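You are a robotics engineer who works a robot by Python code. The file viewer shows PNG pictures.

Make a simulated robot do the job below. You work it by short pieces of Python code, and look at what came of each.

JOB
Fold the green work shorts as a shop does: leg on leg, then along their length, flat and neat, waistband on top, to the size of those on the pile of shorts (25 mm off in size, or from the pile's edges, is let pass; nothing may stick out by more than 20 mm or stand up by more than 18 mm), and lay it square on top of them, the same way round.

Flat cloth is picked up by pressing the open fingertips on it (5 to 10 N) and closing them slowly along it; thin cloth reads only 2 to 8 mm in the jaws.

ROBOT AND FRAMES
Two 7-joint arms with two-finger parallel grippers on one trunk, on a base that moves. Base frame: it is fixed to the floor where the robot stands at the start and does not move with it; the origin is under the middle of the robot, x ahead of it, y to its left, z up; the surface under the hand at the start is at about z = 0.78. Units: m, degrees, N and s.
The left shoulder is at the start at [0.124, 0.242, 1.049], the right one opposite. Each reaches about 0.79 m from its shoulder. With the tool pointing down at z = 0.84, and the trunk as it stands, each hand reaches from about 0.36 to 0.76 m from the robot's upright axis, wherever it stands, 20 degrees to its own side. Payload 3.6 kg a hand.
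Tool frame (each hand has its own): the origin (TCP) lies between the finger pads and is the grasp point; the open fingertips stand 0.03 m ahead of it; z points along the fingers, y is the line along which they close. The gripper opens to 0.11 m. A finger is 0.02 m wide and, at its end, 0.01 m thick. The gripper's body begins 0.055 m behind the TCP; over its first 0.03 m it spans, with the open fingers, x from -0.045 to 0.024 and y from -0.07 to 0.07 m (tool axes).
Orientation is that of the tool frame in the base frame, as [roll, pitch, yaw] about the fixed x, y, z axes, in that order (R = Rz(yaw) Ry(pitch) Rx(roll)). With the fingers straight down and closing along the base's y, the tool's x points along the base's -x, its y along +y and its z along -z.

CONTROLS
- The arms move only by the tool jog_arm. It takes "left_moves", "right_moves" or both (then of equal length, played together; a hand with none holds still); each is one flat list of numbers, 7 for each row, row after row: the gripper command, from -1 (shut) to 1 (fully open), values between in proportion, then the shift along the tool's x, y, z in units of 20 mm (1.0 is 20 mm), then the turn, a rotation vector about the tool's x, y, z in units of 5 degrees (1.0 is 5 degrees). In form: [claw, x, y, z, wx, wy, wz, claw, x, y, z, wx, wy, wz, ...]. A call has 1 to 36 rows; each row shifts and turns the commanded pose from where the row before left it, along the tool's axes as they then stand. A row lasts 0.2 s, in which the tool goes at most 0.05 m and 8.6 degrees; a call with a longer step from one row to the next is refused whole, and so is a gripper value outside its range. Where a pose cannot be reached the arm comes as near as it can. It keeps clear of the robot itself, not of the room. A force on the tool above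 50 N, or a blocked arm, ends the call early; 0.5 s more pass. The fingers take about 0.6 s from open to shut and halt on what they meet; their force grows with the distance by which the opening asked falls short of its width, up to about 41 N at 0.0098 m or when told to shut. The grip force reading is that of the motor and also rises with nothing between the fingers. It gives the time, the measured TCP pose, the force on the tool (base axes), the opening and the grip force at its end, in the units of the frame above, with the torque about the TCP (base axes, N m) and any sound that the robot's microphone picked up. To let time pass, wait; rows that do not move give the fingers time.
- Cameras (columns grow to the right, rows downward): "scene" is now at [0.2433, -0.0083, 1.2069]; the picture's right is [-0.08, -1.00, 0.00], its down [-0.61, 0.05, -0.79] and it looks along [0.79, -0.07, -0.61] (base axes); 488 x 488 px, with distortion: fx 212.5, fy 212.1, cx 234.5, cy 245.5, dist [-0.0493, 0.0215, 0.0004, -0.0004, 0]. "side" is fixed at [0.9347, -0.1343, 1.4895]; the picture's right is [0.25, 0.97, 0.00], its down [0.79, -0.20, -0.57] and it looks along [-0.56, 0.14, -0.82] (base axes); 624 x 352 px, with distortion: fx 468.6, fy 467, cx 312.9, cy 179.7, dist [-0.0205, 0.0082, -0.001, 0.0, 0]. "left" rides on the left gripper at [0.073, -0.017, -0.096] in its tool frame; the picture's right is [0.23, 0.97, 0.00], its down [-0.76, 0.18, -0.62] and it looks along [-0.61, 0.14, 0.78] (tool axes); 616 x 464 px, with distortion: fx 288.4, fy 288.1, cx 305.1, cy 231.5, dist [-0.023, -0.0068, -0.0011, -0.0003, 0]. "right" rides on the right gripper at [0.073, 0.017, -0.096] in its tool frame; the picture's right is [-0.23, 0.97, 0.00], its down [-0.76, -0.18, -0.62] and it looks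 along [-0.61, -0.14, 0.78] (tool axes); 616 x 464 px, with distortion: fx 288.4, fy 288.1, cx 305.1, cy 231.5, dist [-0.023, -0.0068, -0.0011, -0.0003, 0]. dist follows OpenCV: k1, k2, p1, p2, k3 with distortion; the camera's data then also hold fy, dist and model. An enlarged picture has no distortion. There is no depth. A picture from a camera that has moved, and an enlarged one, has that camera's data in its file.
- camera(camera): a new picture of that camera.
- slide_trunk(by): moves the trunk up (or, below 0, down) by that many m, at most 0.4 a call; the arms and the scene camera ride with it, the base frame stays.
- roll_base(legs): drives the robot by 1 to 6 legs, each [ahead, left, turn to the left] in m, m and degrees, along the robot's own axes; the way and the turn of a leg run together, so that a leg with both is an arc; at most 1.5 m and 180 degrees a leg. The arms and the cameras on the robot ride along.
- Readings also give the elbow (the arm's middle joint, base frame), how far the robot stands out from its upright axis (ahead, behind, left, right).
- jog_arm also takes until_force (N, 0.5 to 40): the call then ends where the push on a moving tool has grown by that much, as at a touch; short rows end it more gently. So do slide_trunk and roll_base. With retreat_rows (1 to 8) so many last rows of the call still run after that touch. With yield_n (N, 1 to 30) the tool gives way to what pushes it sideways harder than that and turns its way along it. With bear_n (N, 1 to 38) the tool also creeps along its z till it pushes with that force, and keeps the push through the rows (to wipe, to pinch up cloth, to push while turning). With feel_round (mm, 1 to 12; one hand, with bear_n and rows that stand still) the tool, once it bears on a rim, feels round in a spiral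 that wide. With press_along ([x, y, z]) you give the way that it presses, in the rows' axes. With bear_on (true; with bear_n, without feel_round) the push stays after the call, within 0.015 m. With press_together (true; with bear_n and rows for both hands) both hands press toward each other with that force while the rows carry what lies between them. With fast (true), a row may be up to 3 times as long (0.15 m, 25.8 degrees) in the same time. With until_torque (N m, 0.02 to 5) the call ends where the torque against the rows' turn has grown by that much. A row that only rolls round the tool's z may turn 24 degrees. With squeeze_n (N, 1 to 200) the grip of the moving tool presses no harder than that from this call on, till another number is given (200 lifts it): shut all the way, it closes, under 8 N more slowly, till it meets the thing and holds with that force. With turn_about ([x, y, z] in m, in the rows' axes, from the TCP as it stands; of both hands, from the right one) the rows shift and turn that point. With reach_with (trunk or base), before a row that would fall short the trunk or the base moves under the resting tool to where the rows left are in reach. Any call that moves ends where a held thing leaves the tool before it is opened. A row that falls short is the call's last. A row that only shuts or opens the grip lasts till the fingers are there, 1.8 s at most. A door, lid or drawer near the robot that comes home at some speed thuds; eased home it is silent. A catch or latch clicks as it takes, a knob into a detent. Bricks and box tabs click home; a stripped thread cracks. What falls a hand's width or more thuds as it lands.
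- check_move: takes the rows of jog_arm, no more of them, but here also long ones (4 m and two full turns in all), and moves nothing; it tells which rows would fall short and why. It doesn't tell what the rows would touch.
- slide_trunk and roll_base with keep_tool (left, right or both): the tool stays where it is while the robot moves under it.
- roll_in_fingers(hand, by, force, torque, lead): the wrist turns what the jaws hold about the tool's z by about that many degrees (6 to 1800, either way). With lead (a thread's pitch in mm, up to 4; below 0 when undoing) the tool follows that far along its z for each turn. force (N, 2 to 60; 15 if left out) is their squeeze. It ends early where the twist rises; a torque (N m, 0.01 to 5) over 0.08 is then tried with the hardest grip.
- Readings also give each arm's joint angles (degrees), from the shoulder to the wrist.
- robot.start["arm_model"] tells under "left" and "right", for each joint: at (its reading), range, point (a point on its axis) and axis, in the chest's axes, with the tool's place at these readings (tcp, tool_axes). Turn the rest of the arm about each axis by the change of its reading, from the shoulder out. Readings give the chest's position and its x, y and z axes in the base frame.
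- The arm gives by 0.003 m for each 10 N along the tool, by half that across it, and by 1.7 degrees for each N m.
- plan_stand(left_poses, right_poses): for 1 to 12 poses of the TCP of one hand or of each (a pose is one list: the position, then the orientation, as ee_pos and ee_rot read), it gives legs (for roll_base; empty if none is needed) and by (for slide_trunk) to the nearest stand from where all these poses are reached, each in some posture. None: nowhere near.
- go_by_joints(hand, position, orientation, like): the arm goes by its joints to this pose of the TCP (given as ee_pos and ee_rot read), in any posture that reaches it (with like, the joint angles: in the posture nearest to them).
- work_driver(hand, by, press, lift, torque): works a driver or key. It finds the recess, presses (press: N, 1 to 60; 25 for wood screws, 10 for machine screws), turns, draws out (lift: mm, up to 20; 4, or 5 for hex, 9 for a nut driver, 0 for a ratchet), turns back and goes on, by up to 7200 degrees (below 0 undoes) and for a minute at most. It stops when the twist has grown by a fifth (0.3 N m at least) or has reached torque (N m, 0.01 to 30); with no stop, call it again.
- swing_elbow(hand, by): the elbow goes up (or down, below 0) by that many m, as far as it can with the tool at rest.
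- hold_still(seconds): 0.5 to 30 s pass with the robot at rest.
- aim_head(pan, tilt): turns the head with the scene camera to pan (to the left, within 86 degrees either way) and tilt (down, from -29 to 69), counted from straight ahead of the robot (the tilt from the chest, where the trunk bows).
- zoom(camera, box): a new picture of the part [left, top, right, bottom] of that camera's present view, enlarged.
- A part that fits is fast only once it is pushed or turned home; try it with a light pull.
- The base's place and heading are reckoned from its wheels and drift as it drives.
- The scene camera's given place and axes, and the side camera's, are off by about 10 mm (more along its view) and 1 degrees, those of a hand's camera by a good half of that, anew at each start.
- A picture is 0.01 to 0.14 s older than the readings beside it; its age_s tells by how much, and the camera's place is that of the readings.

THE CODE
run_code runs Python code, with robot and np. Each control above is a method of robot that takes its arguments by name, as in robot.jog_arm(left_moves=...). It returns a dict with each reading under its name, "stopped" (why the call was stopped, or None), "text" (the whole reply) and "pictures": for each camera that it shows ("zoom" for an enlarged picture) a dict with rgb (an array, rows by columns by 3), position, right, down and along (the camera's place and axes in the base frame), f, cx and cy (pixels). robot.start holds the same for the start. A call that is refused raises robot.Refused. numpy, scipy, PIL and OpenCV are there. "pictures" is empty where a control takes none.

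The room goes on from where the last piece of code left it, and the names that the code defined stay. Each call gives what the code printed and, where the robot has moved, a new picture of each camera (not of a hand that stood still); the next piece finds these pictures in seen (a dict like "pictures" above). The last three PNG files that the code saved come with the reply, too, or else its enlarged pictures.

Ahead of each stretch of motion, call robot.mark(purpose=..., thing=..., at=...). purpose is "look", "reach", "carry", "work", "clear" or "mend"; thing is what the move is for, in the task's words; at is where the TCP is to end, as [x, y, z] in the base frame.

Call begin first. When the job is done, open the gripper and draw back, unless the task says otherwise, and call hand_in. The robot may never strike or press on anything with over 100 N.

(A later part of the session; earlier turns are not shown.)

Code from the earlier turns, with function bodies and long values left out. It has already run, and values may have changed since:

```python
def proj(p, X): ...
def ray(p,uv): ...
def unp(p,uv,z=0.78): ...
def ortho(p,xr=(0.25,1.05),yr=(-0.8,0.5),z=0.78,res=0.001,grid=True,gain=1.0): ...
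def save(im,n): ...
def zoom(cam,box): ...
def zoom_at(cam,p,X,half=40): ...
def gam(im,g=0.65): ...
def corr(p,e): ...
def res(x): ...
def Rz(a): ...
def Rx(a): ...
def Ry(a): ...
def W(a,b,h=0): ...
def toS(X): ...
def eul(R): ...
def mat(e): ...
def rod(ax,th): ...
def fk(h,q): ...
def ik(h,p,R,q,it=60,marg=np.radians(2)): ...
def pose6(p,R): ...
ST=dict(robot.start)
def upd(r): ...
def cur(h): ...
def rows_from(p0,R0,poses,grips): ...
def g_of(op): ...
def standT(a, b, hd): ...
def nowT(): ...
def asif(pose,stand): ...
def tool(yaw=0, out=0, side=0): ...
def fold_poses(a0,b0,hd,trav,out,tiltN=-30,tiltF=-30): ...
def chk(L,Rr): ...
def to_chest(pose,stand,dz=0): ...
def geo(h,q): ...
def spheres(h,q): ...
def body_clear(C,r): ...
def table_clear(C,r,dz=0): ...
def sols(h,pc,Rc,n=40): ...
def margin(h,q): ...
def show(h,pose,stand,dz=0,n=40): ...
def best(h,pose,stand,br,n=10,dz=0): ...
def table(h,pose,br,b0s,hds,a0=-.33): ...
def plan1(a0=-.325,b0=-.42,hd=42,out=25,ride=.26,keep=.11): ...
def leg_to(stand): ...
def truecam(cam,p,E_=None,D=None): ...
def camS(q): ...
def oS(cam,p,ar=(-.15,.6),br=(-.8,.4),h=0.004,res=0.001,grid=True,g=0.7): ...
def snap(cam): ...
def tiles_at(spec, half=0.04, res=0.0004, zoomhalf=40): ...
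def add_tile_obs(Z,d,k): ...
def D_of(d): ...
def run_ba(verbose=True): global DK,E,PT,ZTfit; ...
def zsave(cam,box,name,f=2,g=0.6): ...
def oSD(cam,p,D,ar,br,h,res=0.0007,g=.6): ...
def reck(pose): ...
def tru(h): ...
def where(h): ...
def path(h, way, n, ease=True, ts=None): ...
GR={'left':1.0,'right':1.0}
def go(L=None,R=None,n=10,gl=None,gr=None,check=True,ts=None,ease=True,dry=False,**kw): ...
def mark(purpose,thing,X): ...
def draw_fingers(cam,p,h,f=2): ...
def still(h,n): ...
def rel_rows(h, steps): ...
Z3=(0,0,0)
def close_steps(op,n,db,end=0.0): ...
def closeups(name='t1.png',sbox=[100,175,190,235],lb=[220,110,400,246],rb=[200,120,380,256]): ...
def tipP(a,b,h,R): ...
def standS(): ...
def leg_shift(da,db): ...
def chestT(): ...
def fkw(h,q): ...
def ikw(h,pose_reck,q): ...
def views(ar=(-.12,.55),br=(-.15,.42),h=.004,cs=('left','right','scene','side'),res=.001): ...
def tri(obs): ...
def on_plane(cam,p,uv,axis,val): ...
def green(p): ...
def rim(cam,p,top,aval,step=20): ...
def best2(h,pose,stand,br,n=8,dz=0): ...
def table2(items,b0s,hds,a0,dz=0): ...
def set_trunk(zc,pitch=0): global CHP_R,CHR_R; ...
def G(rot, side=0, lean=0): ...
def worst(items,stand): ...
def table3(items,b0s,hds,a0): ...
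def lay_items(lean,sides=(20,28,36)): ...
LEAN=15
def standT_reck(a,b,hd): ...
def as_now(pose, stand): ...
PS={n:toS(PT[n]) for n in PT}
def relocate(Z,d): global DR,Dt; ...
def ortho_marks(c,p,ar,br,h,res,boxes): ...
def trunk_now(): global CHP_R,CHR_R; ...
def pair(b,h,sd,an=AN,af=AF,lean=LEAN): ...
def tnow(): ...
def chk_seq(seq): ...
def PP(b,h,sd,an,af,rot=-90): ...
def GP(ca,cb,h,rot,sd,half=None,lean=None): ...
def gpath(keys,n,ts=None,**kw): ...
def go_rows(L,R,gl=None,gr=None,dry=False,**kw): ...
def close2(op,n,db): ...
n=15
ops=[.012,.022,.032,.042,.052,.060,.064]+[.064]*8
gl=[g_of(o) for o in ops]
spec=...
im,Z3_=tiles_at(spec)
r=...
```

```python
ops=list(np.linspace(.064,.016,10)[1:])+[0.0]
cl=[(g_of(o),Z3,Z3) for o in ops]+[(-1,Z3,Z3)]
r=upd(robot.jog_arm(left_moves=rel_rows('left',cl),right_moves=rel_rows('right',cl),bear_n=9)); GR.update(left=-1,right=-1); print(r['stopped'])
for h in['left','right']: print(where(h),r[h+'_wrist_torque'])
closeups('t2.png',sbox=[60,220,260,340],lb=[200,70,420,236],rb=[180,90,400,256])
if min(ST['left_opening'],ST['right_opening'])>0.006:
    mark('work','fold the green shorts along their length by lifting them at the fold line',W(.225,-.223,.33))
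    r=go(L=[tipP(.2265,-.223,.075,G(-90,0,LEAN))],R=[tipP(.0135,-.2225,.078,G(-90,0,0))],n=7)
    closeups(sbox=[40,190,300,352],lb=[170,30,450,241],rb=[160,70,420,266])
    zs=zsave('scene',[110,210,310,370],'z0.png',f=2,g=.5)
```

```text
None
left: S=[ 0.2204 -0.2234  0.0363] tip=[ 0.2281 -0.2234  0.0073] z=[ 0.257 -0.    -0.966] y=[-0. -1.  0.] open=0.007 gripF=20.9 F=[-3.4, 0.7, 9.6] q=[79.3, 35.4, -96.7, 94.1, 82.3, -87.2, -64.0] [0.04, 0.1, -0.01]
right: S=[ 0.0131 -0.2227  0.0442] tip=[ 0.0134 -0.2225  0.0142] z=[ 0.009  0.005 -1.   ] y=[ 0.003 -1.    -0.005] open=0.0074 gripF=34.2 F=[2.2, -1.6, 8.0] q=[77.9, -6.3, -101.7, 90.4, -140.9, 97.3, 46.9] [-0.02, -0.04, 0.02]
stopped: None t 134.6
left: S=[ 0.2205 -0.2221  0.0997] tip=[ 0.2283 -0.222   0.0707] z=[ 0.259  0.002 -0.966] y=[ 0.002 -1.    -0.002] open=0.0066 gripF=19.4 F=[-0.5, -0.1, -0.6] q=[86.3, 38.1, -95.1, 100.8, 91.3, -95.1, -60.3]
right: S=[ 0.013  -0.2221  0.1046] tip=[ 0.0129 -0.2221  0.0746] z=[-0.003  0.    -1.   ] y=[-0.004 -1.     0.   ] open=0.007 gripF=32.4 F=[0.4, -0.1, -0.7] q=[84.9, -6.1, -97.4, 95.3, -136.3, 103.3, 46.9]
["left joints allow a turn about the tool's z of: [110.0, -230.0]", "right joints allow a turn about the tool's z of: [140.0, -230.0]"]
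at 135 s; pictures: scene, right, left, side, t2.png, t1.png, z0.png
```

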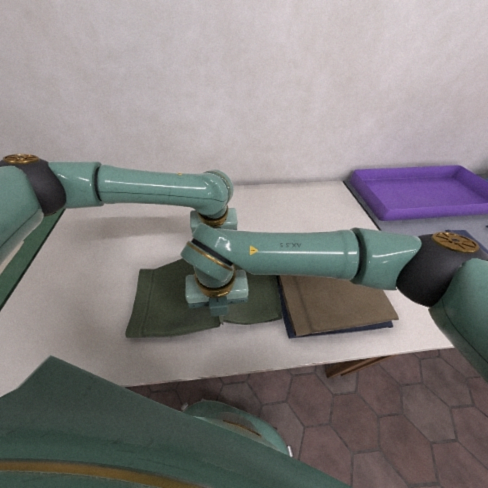

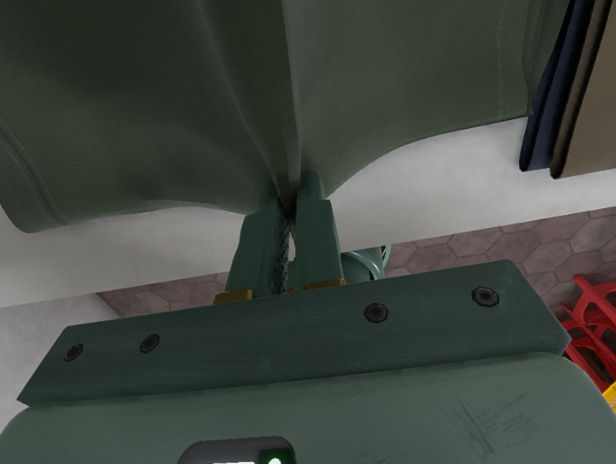

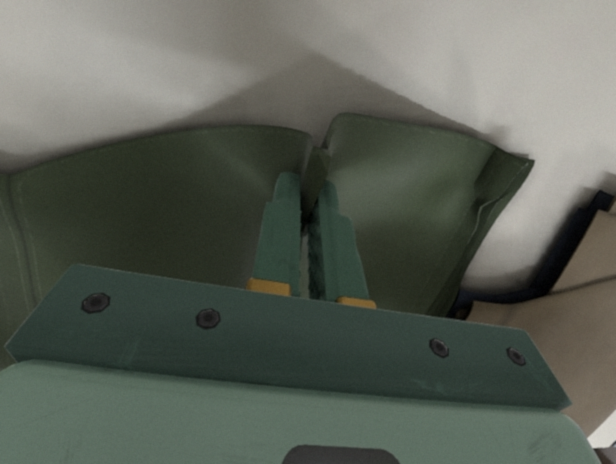

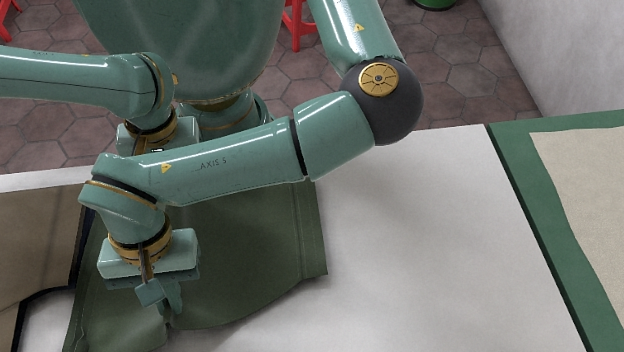

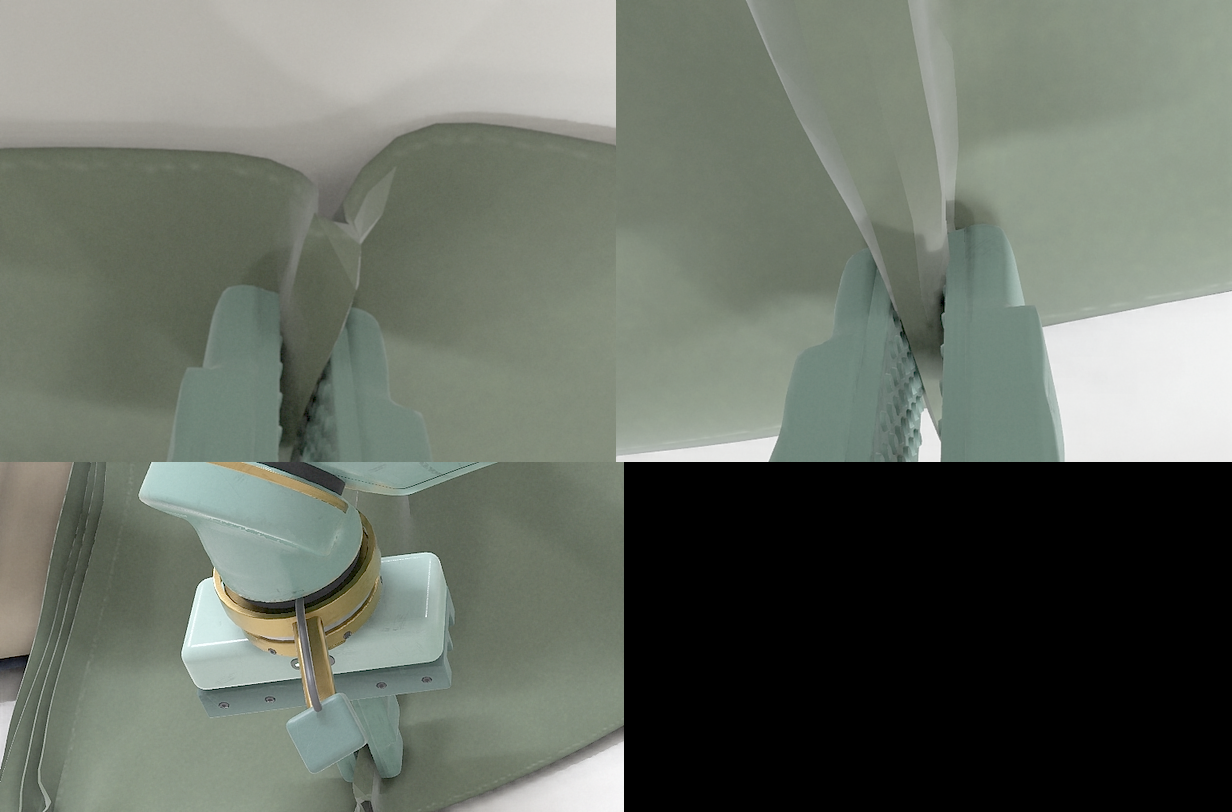

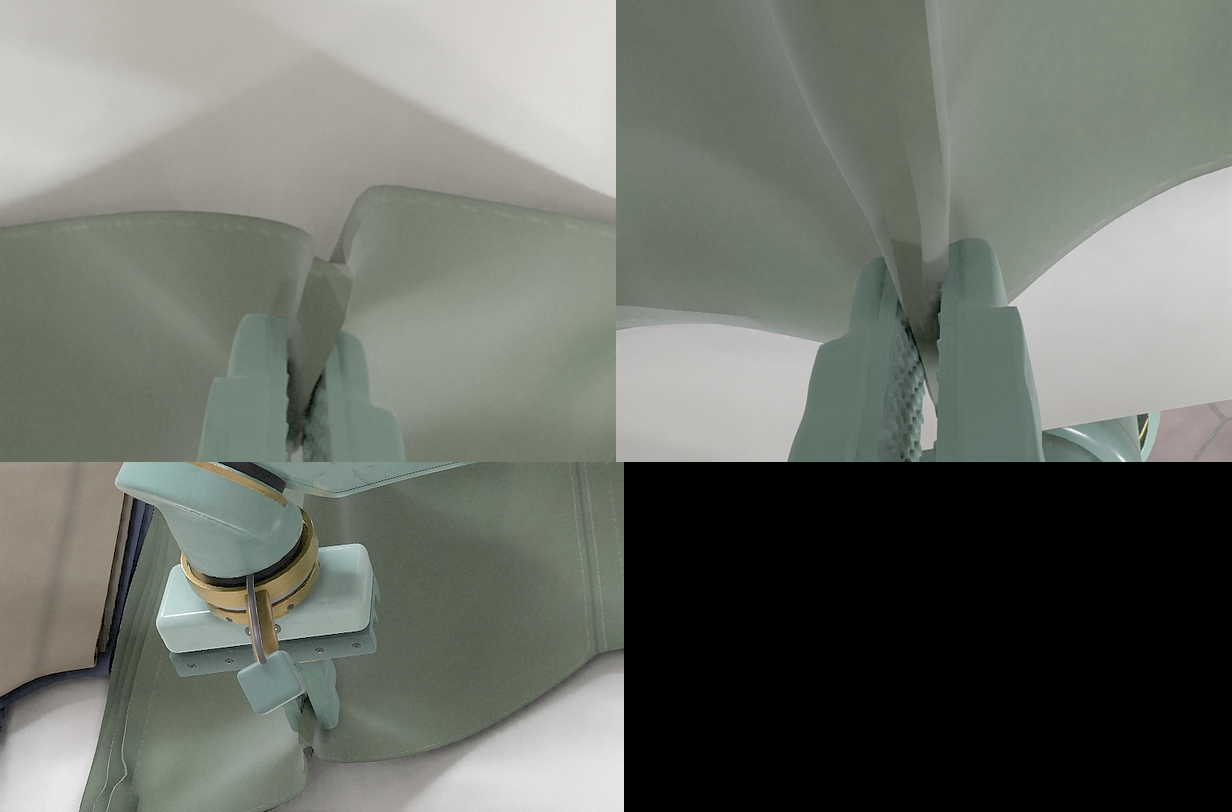

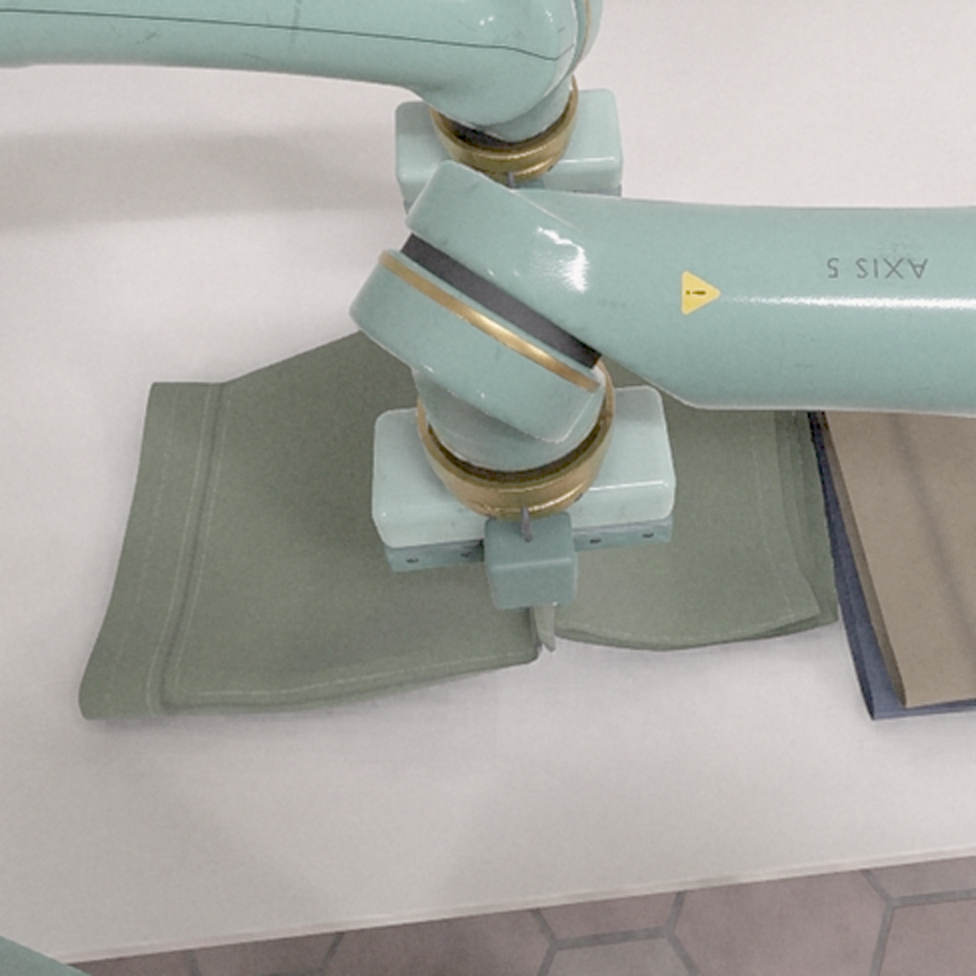

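```python
za=zsave('side',[115,285,235,352],'z0.png',f=1.8,g=.5)
trunk_now()
HALF=.1065; CAP=.1205-.022
def seq_at(stand,keys): return [(stand,*GP(CAP,b,h,-90,sd)) for b,h,sd in keys]
sN=tnow()
for b0,H in [(-.48,-24),(-.50,-24),(-.52,-24),(-.50,-28),(-.48,-30)]:
    s=standT(-.338,b0,H)
    seq=[(sN,*GP(.1205,-.2225,.20,-90,0))]+seq_at(s,[(-.43,.30,22),(-.43,.26,24),(-.47,.225,26),(-.55,.16,28),(-.61,.10,30),(-.65,.045,32),(-.665,.09,30)])
    print(b0,H,chk_seq(seq),worst([(h,p) for st,l,r_ in seq[1:] for h,p in(('left',l),('right',r_))],s))
```

```text
-0.48 -24 every row is in reach [np.float64(4.0461702417522485), np.float64(16.951808582044823)]
-0.5 -24 every row is in reach [np.float64(11.878421398772328), np.float64(13.046961315461541)]
-0.52 -24 every row is in reach [np.float64(17.184533304194), np.float64(9.554531581375036)]
-0.5 -28 every row is in reach [np.float64(19.48194878805407), np.float64(7.648777267405027)]
-0.48 -30 every row is in reach [np.float64(18.22010007772402), np.float64(10.945482488077534)]
at 135 s; pictures: scene, side, z0.png
```

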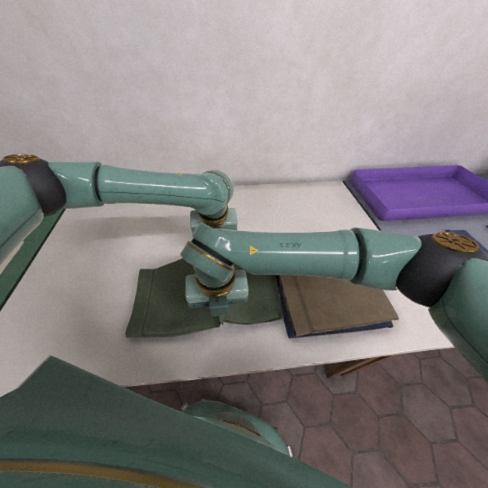

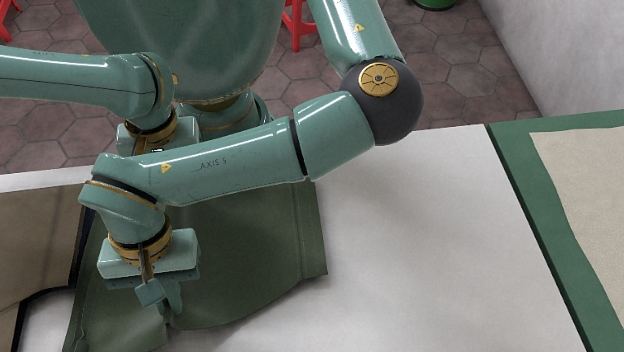

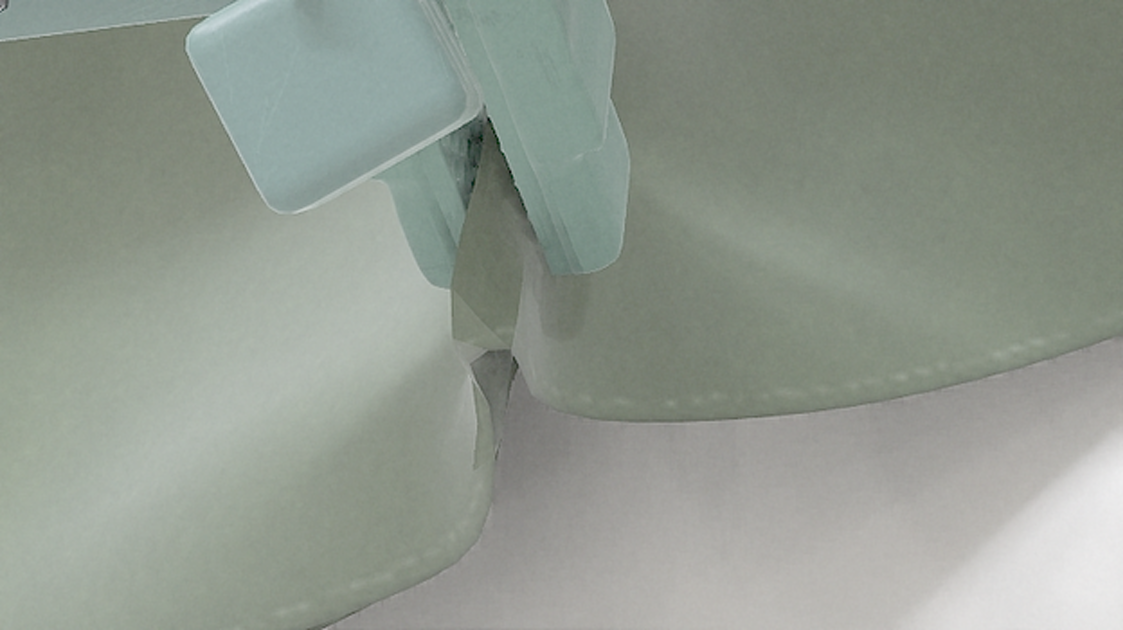

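```python
HALF=.106
L,Rr=gpath([(.1205,-.222,.075,-90,0),(.119,-.218,.16,-90,6),(.110,-.205,.225,-90,15),(.103,-.192,.25,-90,22)],13)
r=go_rows(L,Rr)
if r and r['stopped'] is None:
    sa=zsave('side',[90,150,350,352],'z0.png',g=.5); sb=zsave('scene',[130,210,290,370],'z1.png',g=.5)
    closeups(sbox=[90,150,350,352],lb=[170,50,450,261],rb=[160,20,460,246])
```

```text
stopped: None t 137.7
left: S=[ 0.2006 -0.2024  0.2767] tip=[ 0.2084 -0.1916  0.2498] z=[ 0.26   0.36  -0.896] y=[ 0.001 -0.928 -0.373] open=0.0066 gripF=19.6 F=[-0.4, -0.3, -1.0] q=[117.8, 29.4, -106.5, 100.9, 136.2, -128.2, -45.8]
right: S=[-0.0026 -0.2029  0.28  ] tip=[-0.0027 -0.1919  0.2521] z=[-0.002  0.366 -0.93 ] y=[ 0.001 -0.93  -0.367] open=0.007 gripF=32.1 F=[0.9, 0.6, -1.3] q=[90.2, 0.6, -72.5, 107.7, -123.5, 106.3, 48.0]
at 139 s; pictures: scene, right, left, side, z0.png, z1.png, t1.png
```

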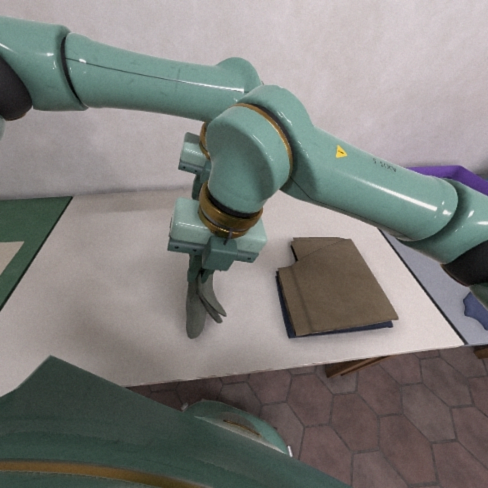

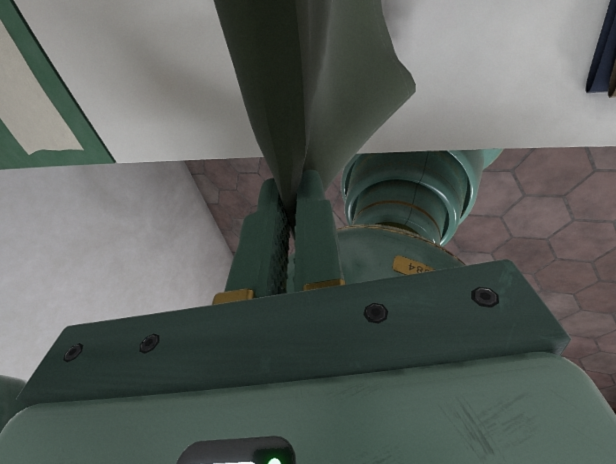

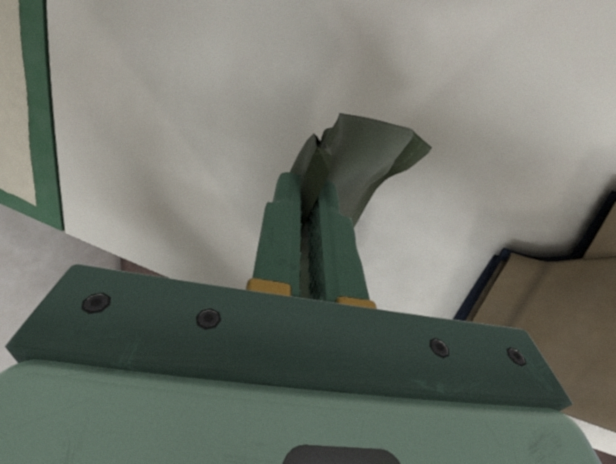

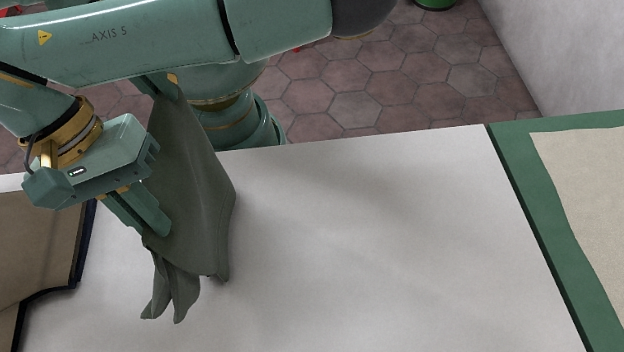

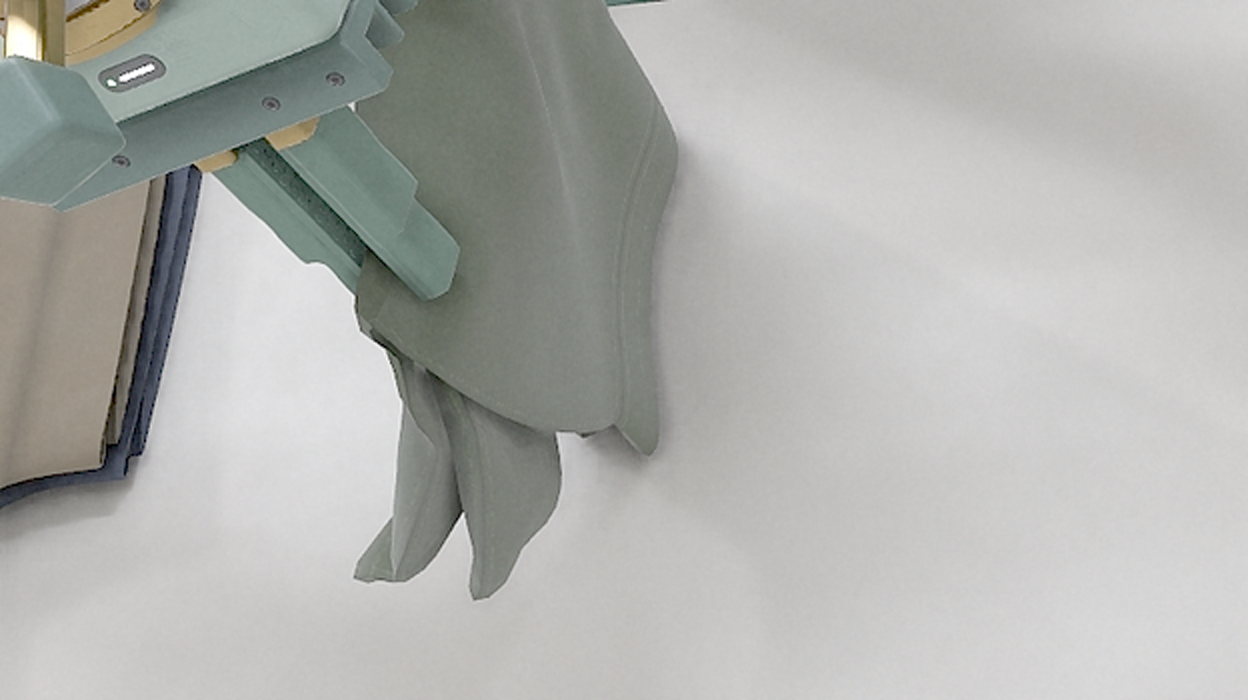

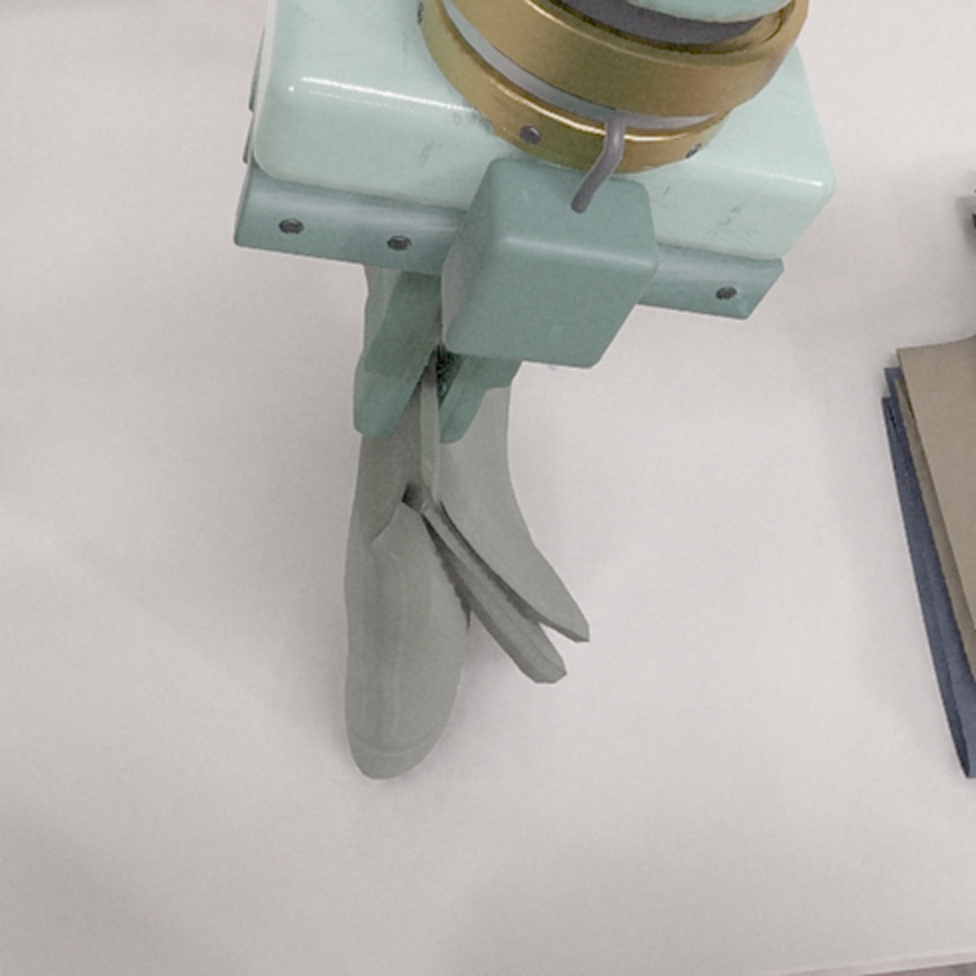

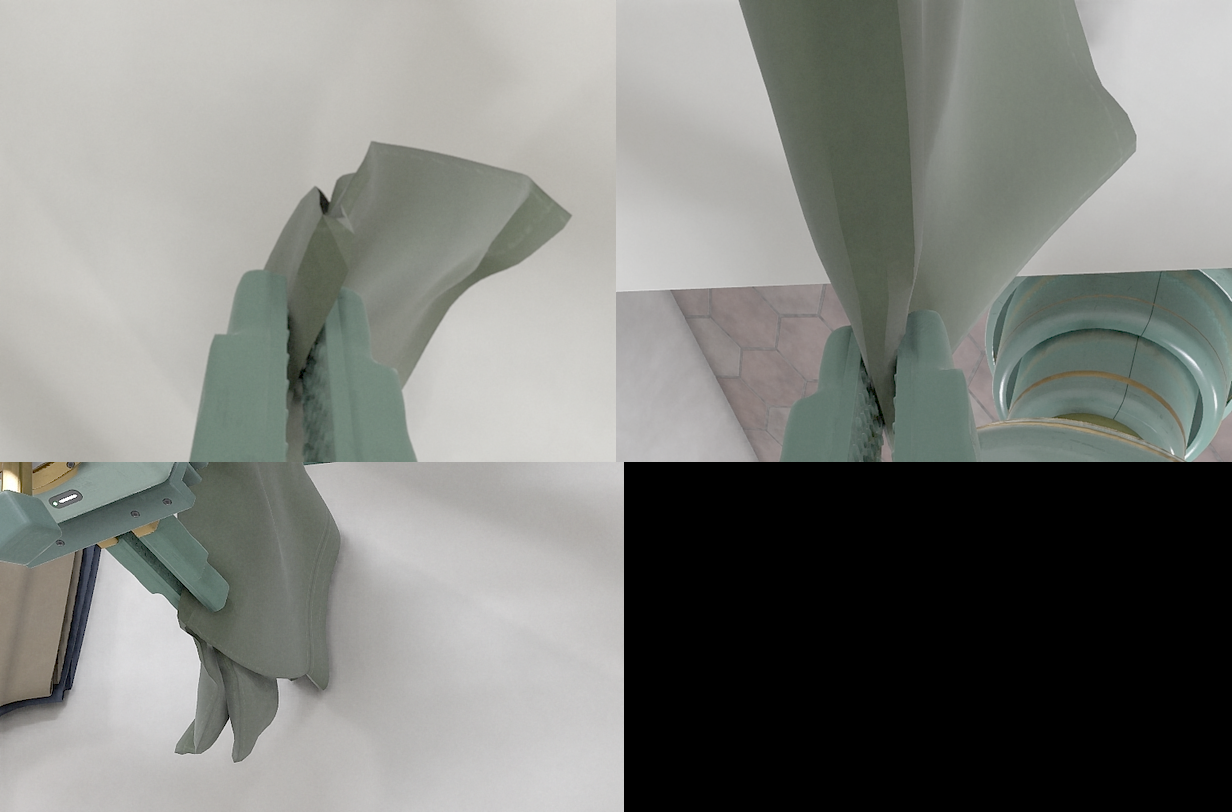

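```python
print(standS(), where('left'), where('right'))
from PIL import Image
for c in ['scene','side']:
    r=robot.camera(camera=c)
    Image.fromarray(r['pictures'][c]['rgb']).resize((r['pictures'][c]['rgb'].shape[1]*2,r['pictures'][c]['rgb'].shape[0]*2),Image.LANCZOS).save(f'/tmp/now_{c}.png')
```

```text
(array([-0.3368, -0.1834]), np.float64(-23.709674965509734)) left: S=[ 0.2006 -0.2024  0.2767] tip=[ 0.2084 -0.1916  0.2498] z=[ 0.26   0.36  -0.896] y=[ 0.001 -0.928 -0.373] open=0.0066 gripF=19.6 F=[-0.4, -0.3, -1.0] q=[117.8, 29.4, -106.5, 100.9, 136.2, -128.2, -45.8] right: S=[-0.0026 -0.2029  0.28  ] tip=[-0.0027 -0.1919  0.2521] z=[-0.002  0.366 -0.93 ] y=[ 0.001 -0.93  -0.367] open=0.007 gripF=32.1 F=[0.9, 0.6, -1.3] q=[90.2, 0.6, -72.5, 107.7, -123.5, 106.3, 48.0]
at 139 s; pictures: now_scene.png, now_side.png
```

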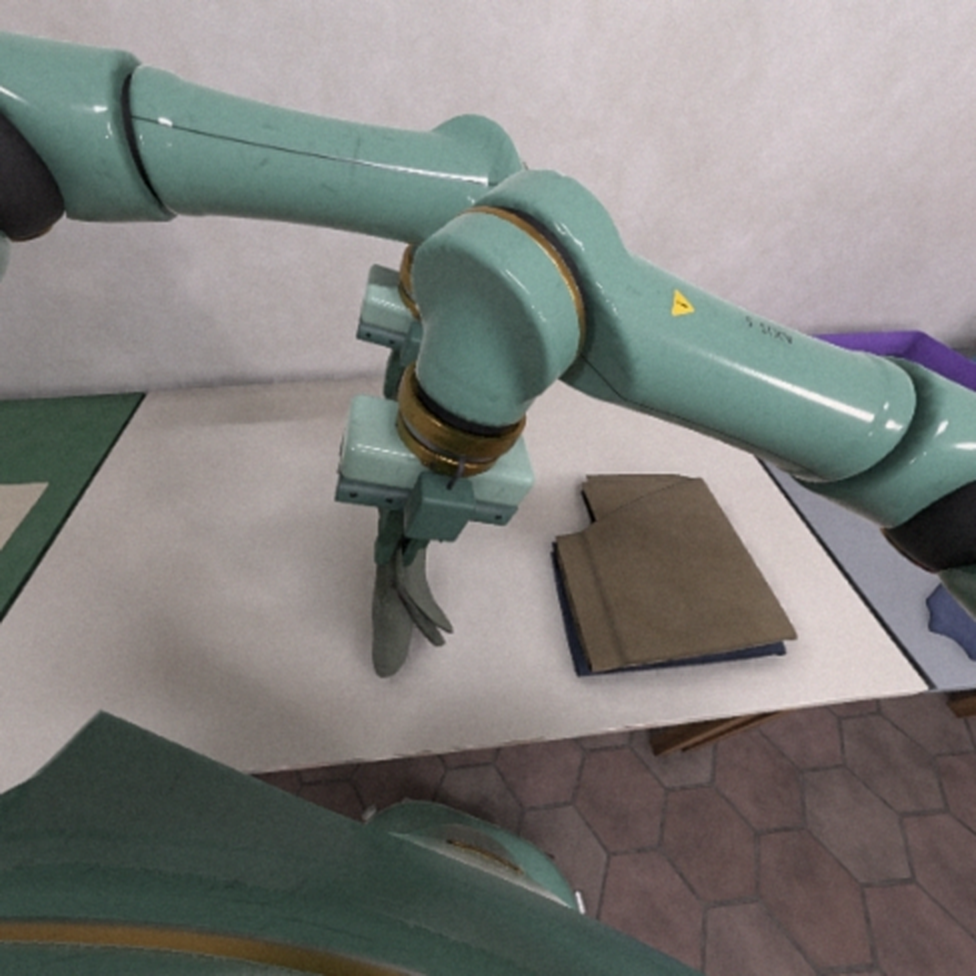

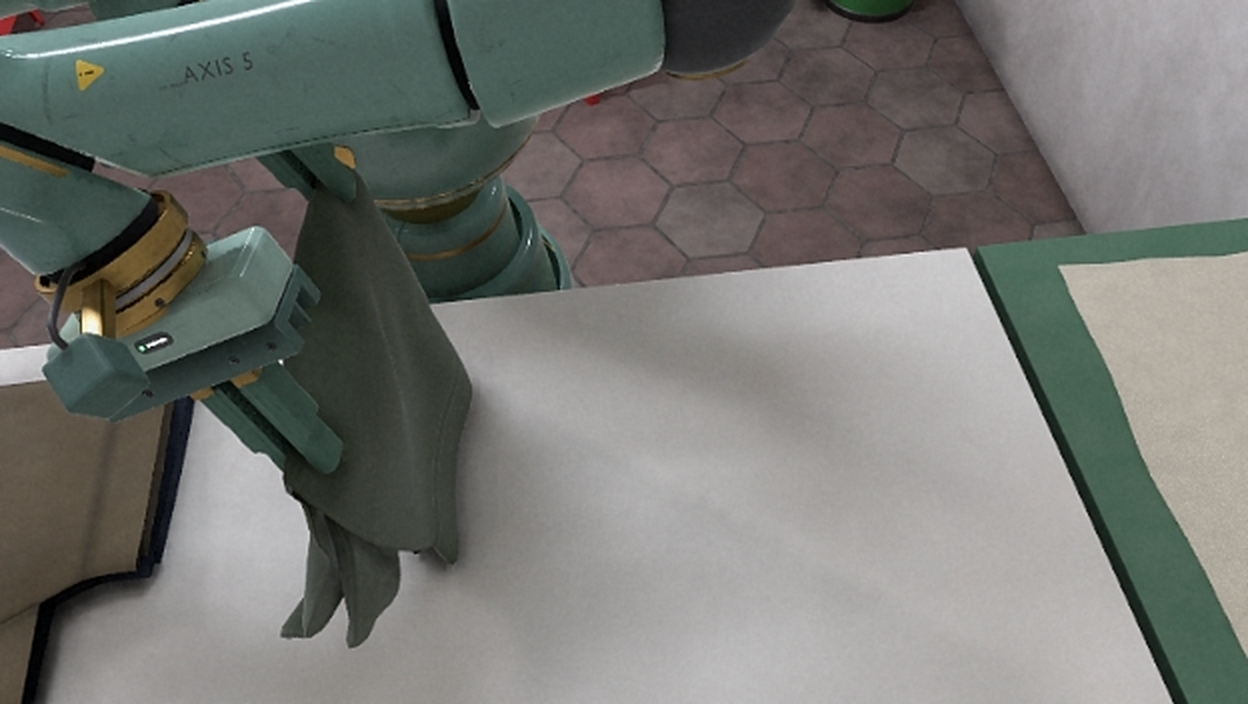

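```python
p=zoom('scene',[255,215,415,375])
im=oS('scene',p,(-0.12,0.34),(-0.74,-0.30),0.022,0.0005,True,0.6)
save(im,'t1.png')
zsave('scene',[165,230,275,350],'t2.png',f=2)
print(im.shape)
```

```text
(920, 880, 3)
at 139 s; pictures: t1.png, t2.png
```

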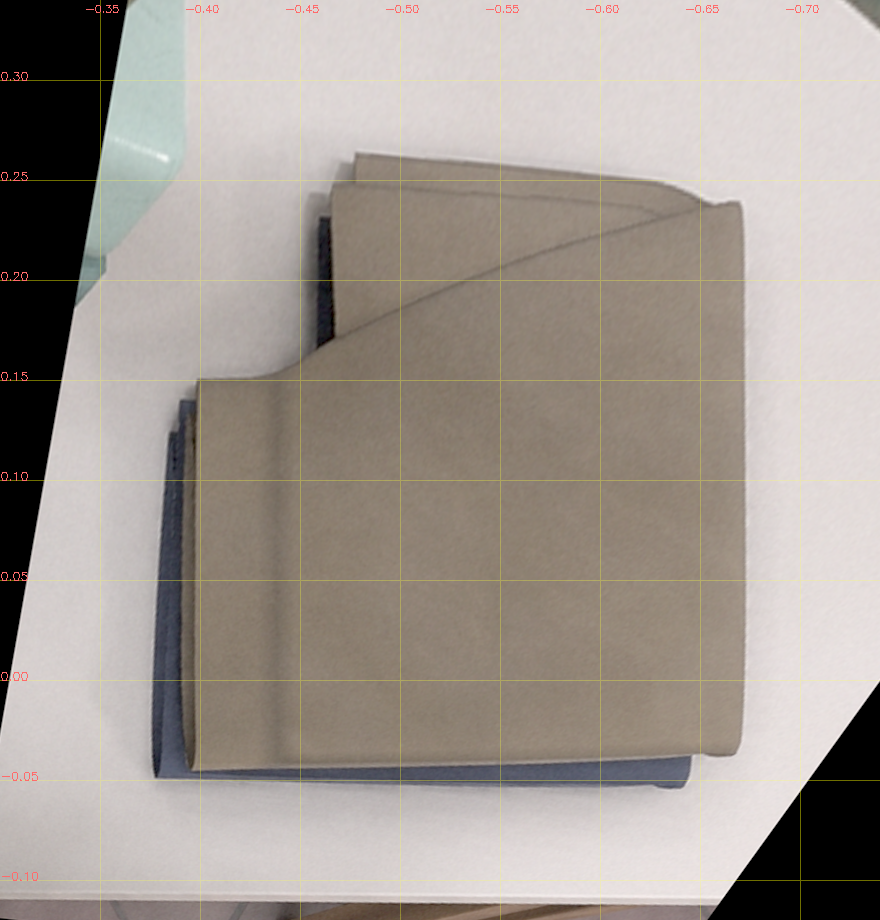

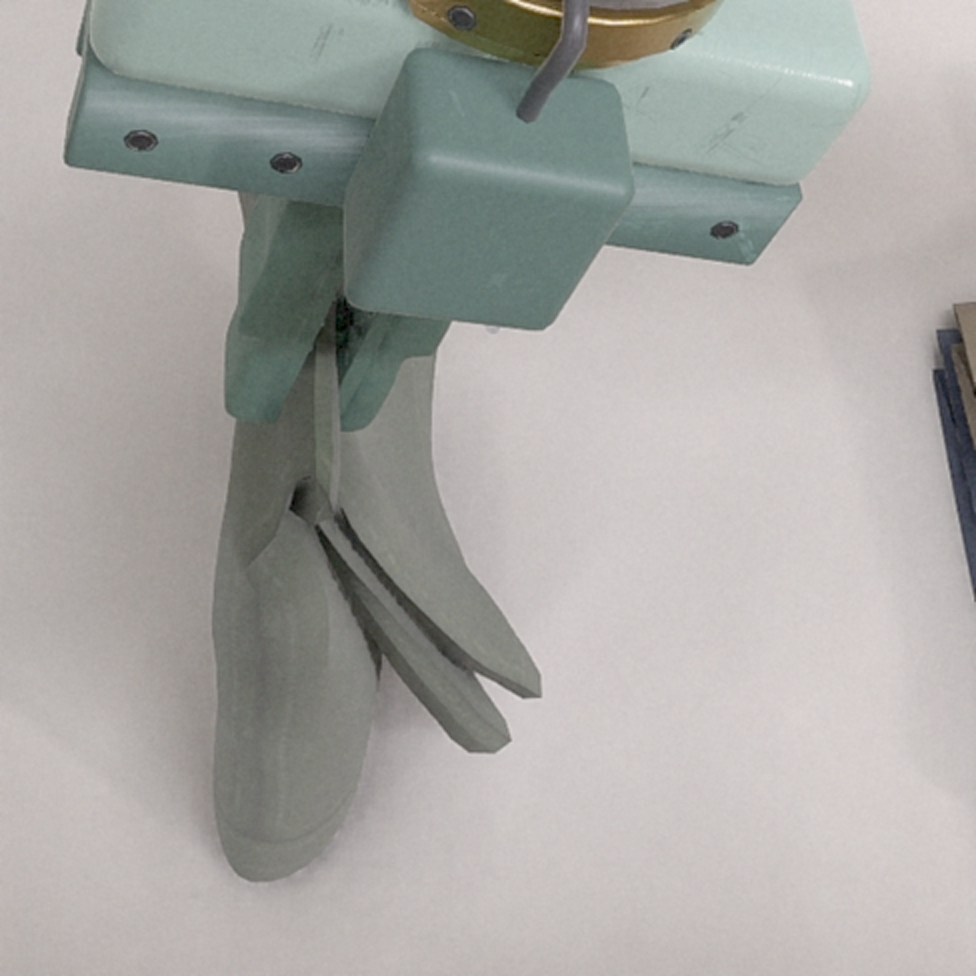

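```python
trunk_now()
for stand,keys in [((-0.337,-0.332,-23.7),[(0.103,-0.34,0.25,-90,22),(0.10,-0.37,0.232,-90,26),(0.099,-0.40,0.195,-90,30),(0.098,-0.44,0.187,-90,30),(0.098,-0.48,0.18,-90,30)]),
                   ((-0.337,-0.495,-26),[(0.098,-0.48,0.18,-90,30),(0.098,-0.55,0.15,-90,30),(0.098,-0.61,0.10,-90,30),(0.098,-0.645,0.05,-90,30),(0.098,-0.66,0.05,-90,30)])]:
    s=standT(*stand)
    seq=[(s,)+GP(*k) for k in keys]
    print(stand,chk_seq(seq))
    print([np.round(worst([('left',GP(*k)[0]),('right',GP(*k)[1])],s),1).tolist() for k in keys])
```

```text
(-0.337, -0.332, -23.7) every row is in reach
[[29.0, 27.0], [27.2, 31.0], [24.0, 27.8], [28.3, 26.3], [20.2, 26.0]]
(-0.337, -0.495, -26) every row is in reach
[[31.1, 23.2], [34.1, 31.6], [27.8, 32.1], [18.3, 36.2], [14.5, 36.4]]
at 139 s; pictures: scene, side
```

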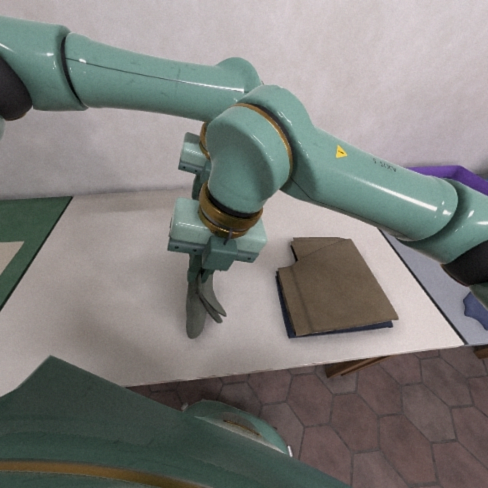

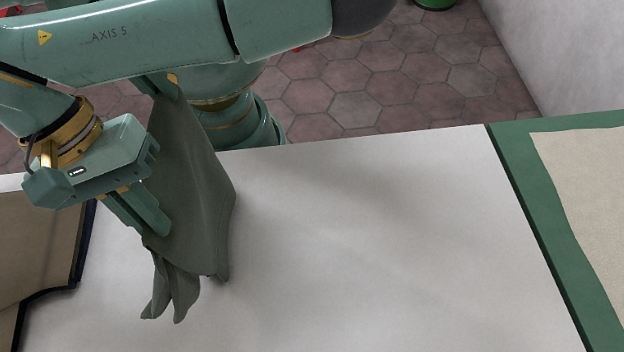

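```python
mark('carry','green work shorts',W(0.103,-0.66,0.06))
leg=leg_shift(0,-0.150); print(leg)
r=upd(robot.roll_base(legs=[leg])); print(r['stopped'],r['t']); print(standS())
for h in['left','right']: print(where(h))
Pn={c:snap(c) for c in['left','right','scene','side']}
save(np.hstack([gam(Pn['left']['rgb'],.6),gam(Pn['right']['rgb'],.6)]),'t1.png')
zsave('scene',[160,220,330,380],'t2.png',f=2)
zsave('side',[0,130,220,350],'t3.png',f=2)
```

```text
[0.0603, -0.1373, 0.0]
None 140.9
(array([-0.335 , -0.3354]), np.float64(-24.009674965509735))
left: S=[ 0.1997 -0.3511  0.2766] tip=[ 0.2075 -0.3403  0.2497] z=[ 0.26   0.36  -0.896] y=[ 0.001 -0.928 -0.373] open=0.0066 gripF=19.4 F=[-0.2, -0.4, -0.9] q=[117.8, 29.4, -106.5, 100.9, 136.2, -128.1, -45.8]
right: S=[-0.004  -0.3512  0.2802] tip=[-0.004  -0.34    0.2524] z=[-0.002  0.373 -0.928] y=[ 0.001 -0.928 -0.373] open=0.007 gripF=32.1 F=[1.0, 0.6, -1.5] q=[89.9, 0.8, -72.4, 107.9, -123.5, 106.1, 48.1]
at 144 s; pictures: scene, right, left, side, t1.png, t2.png, t3.png
```

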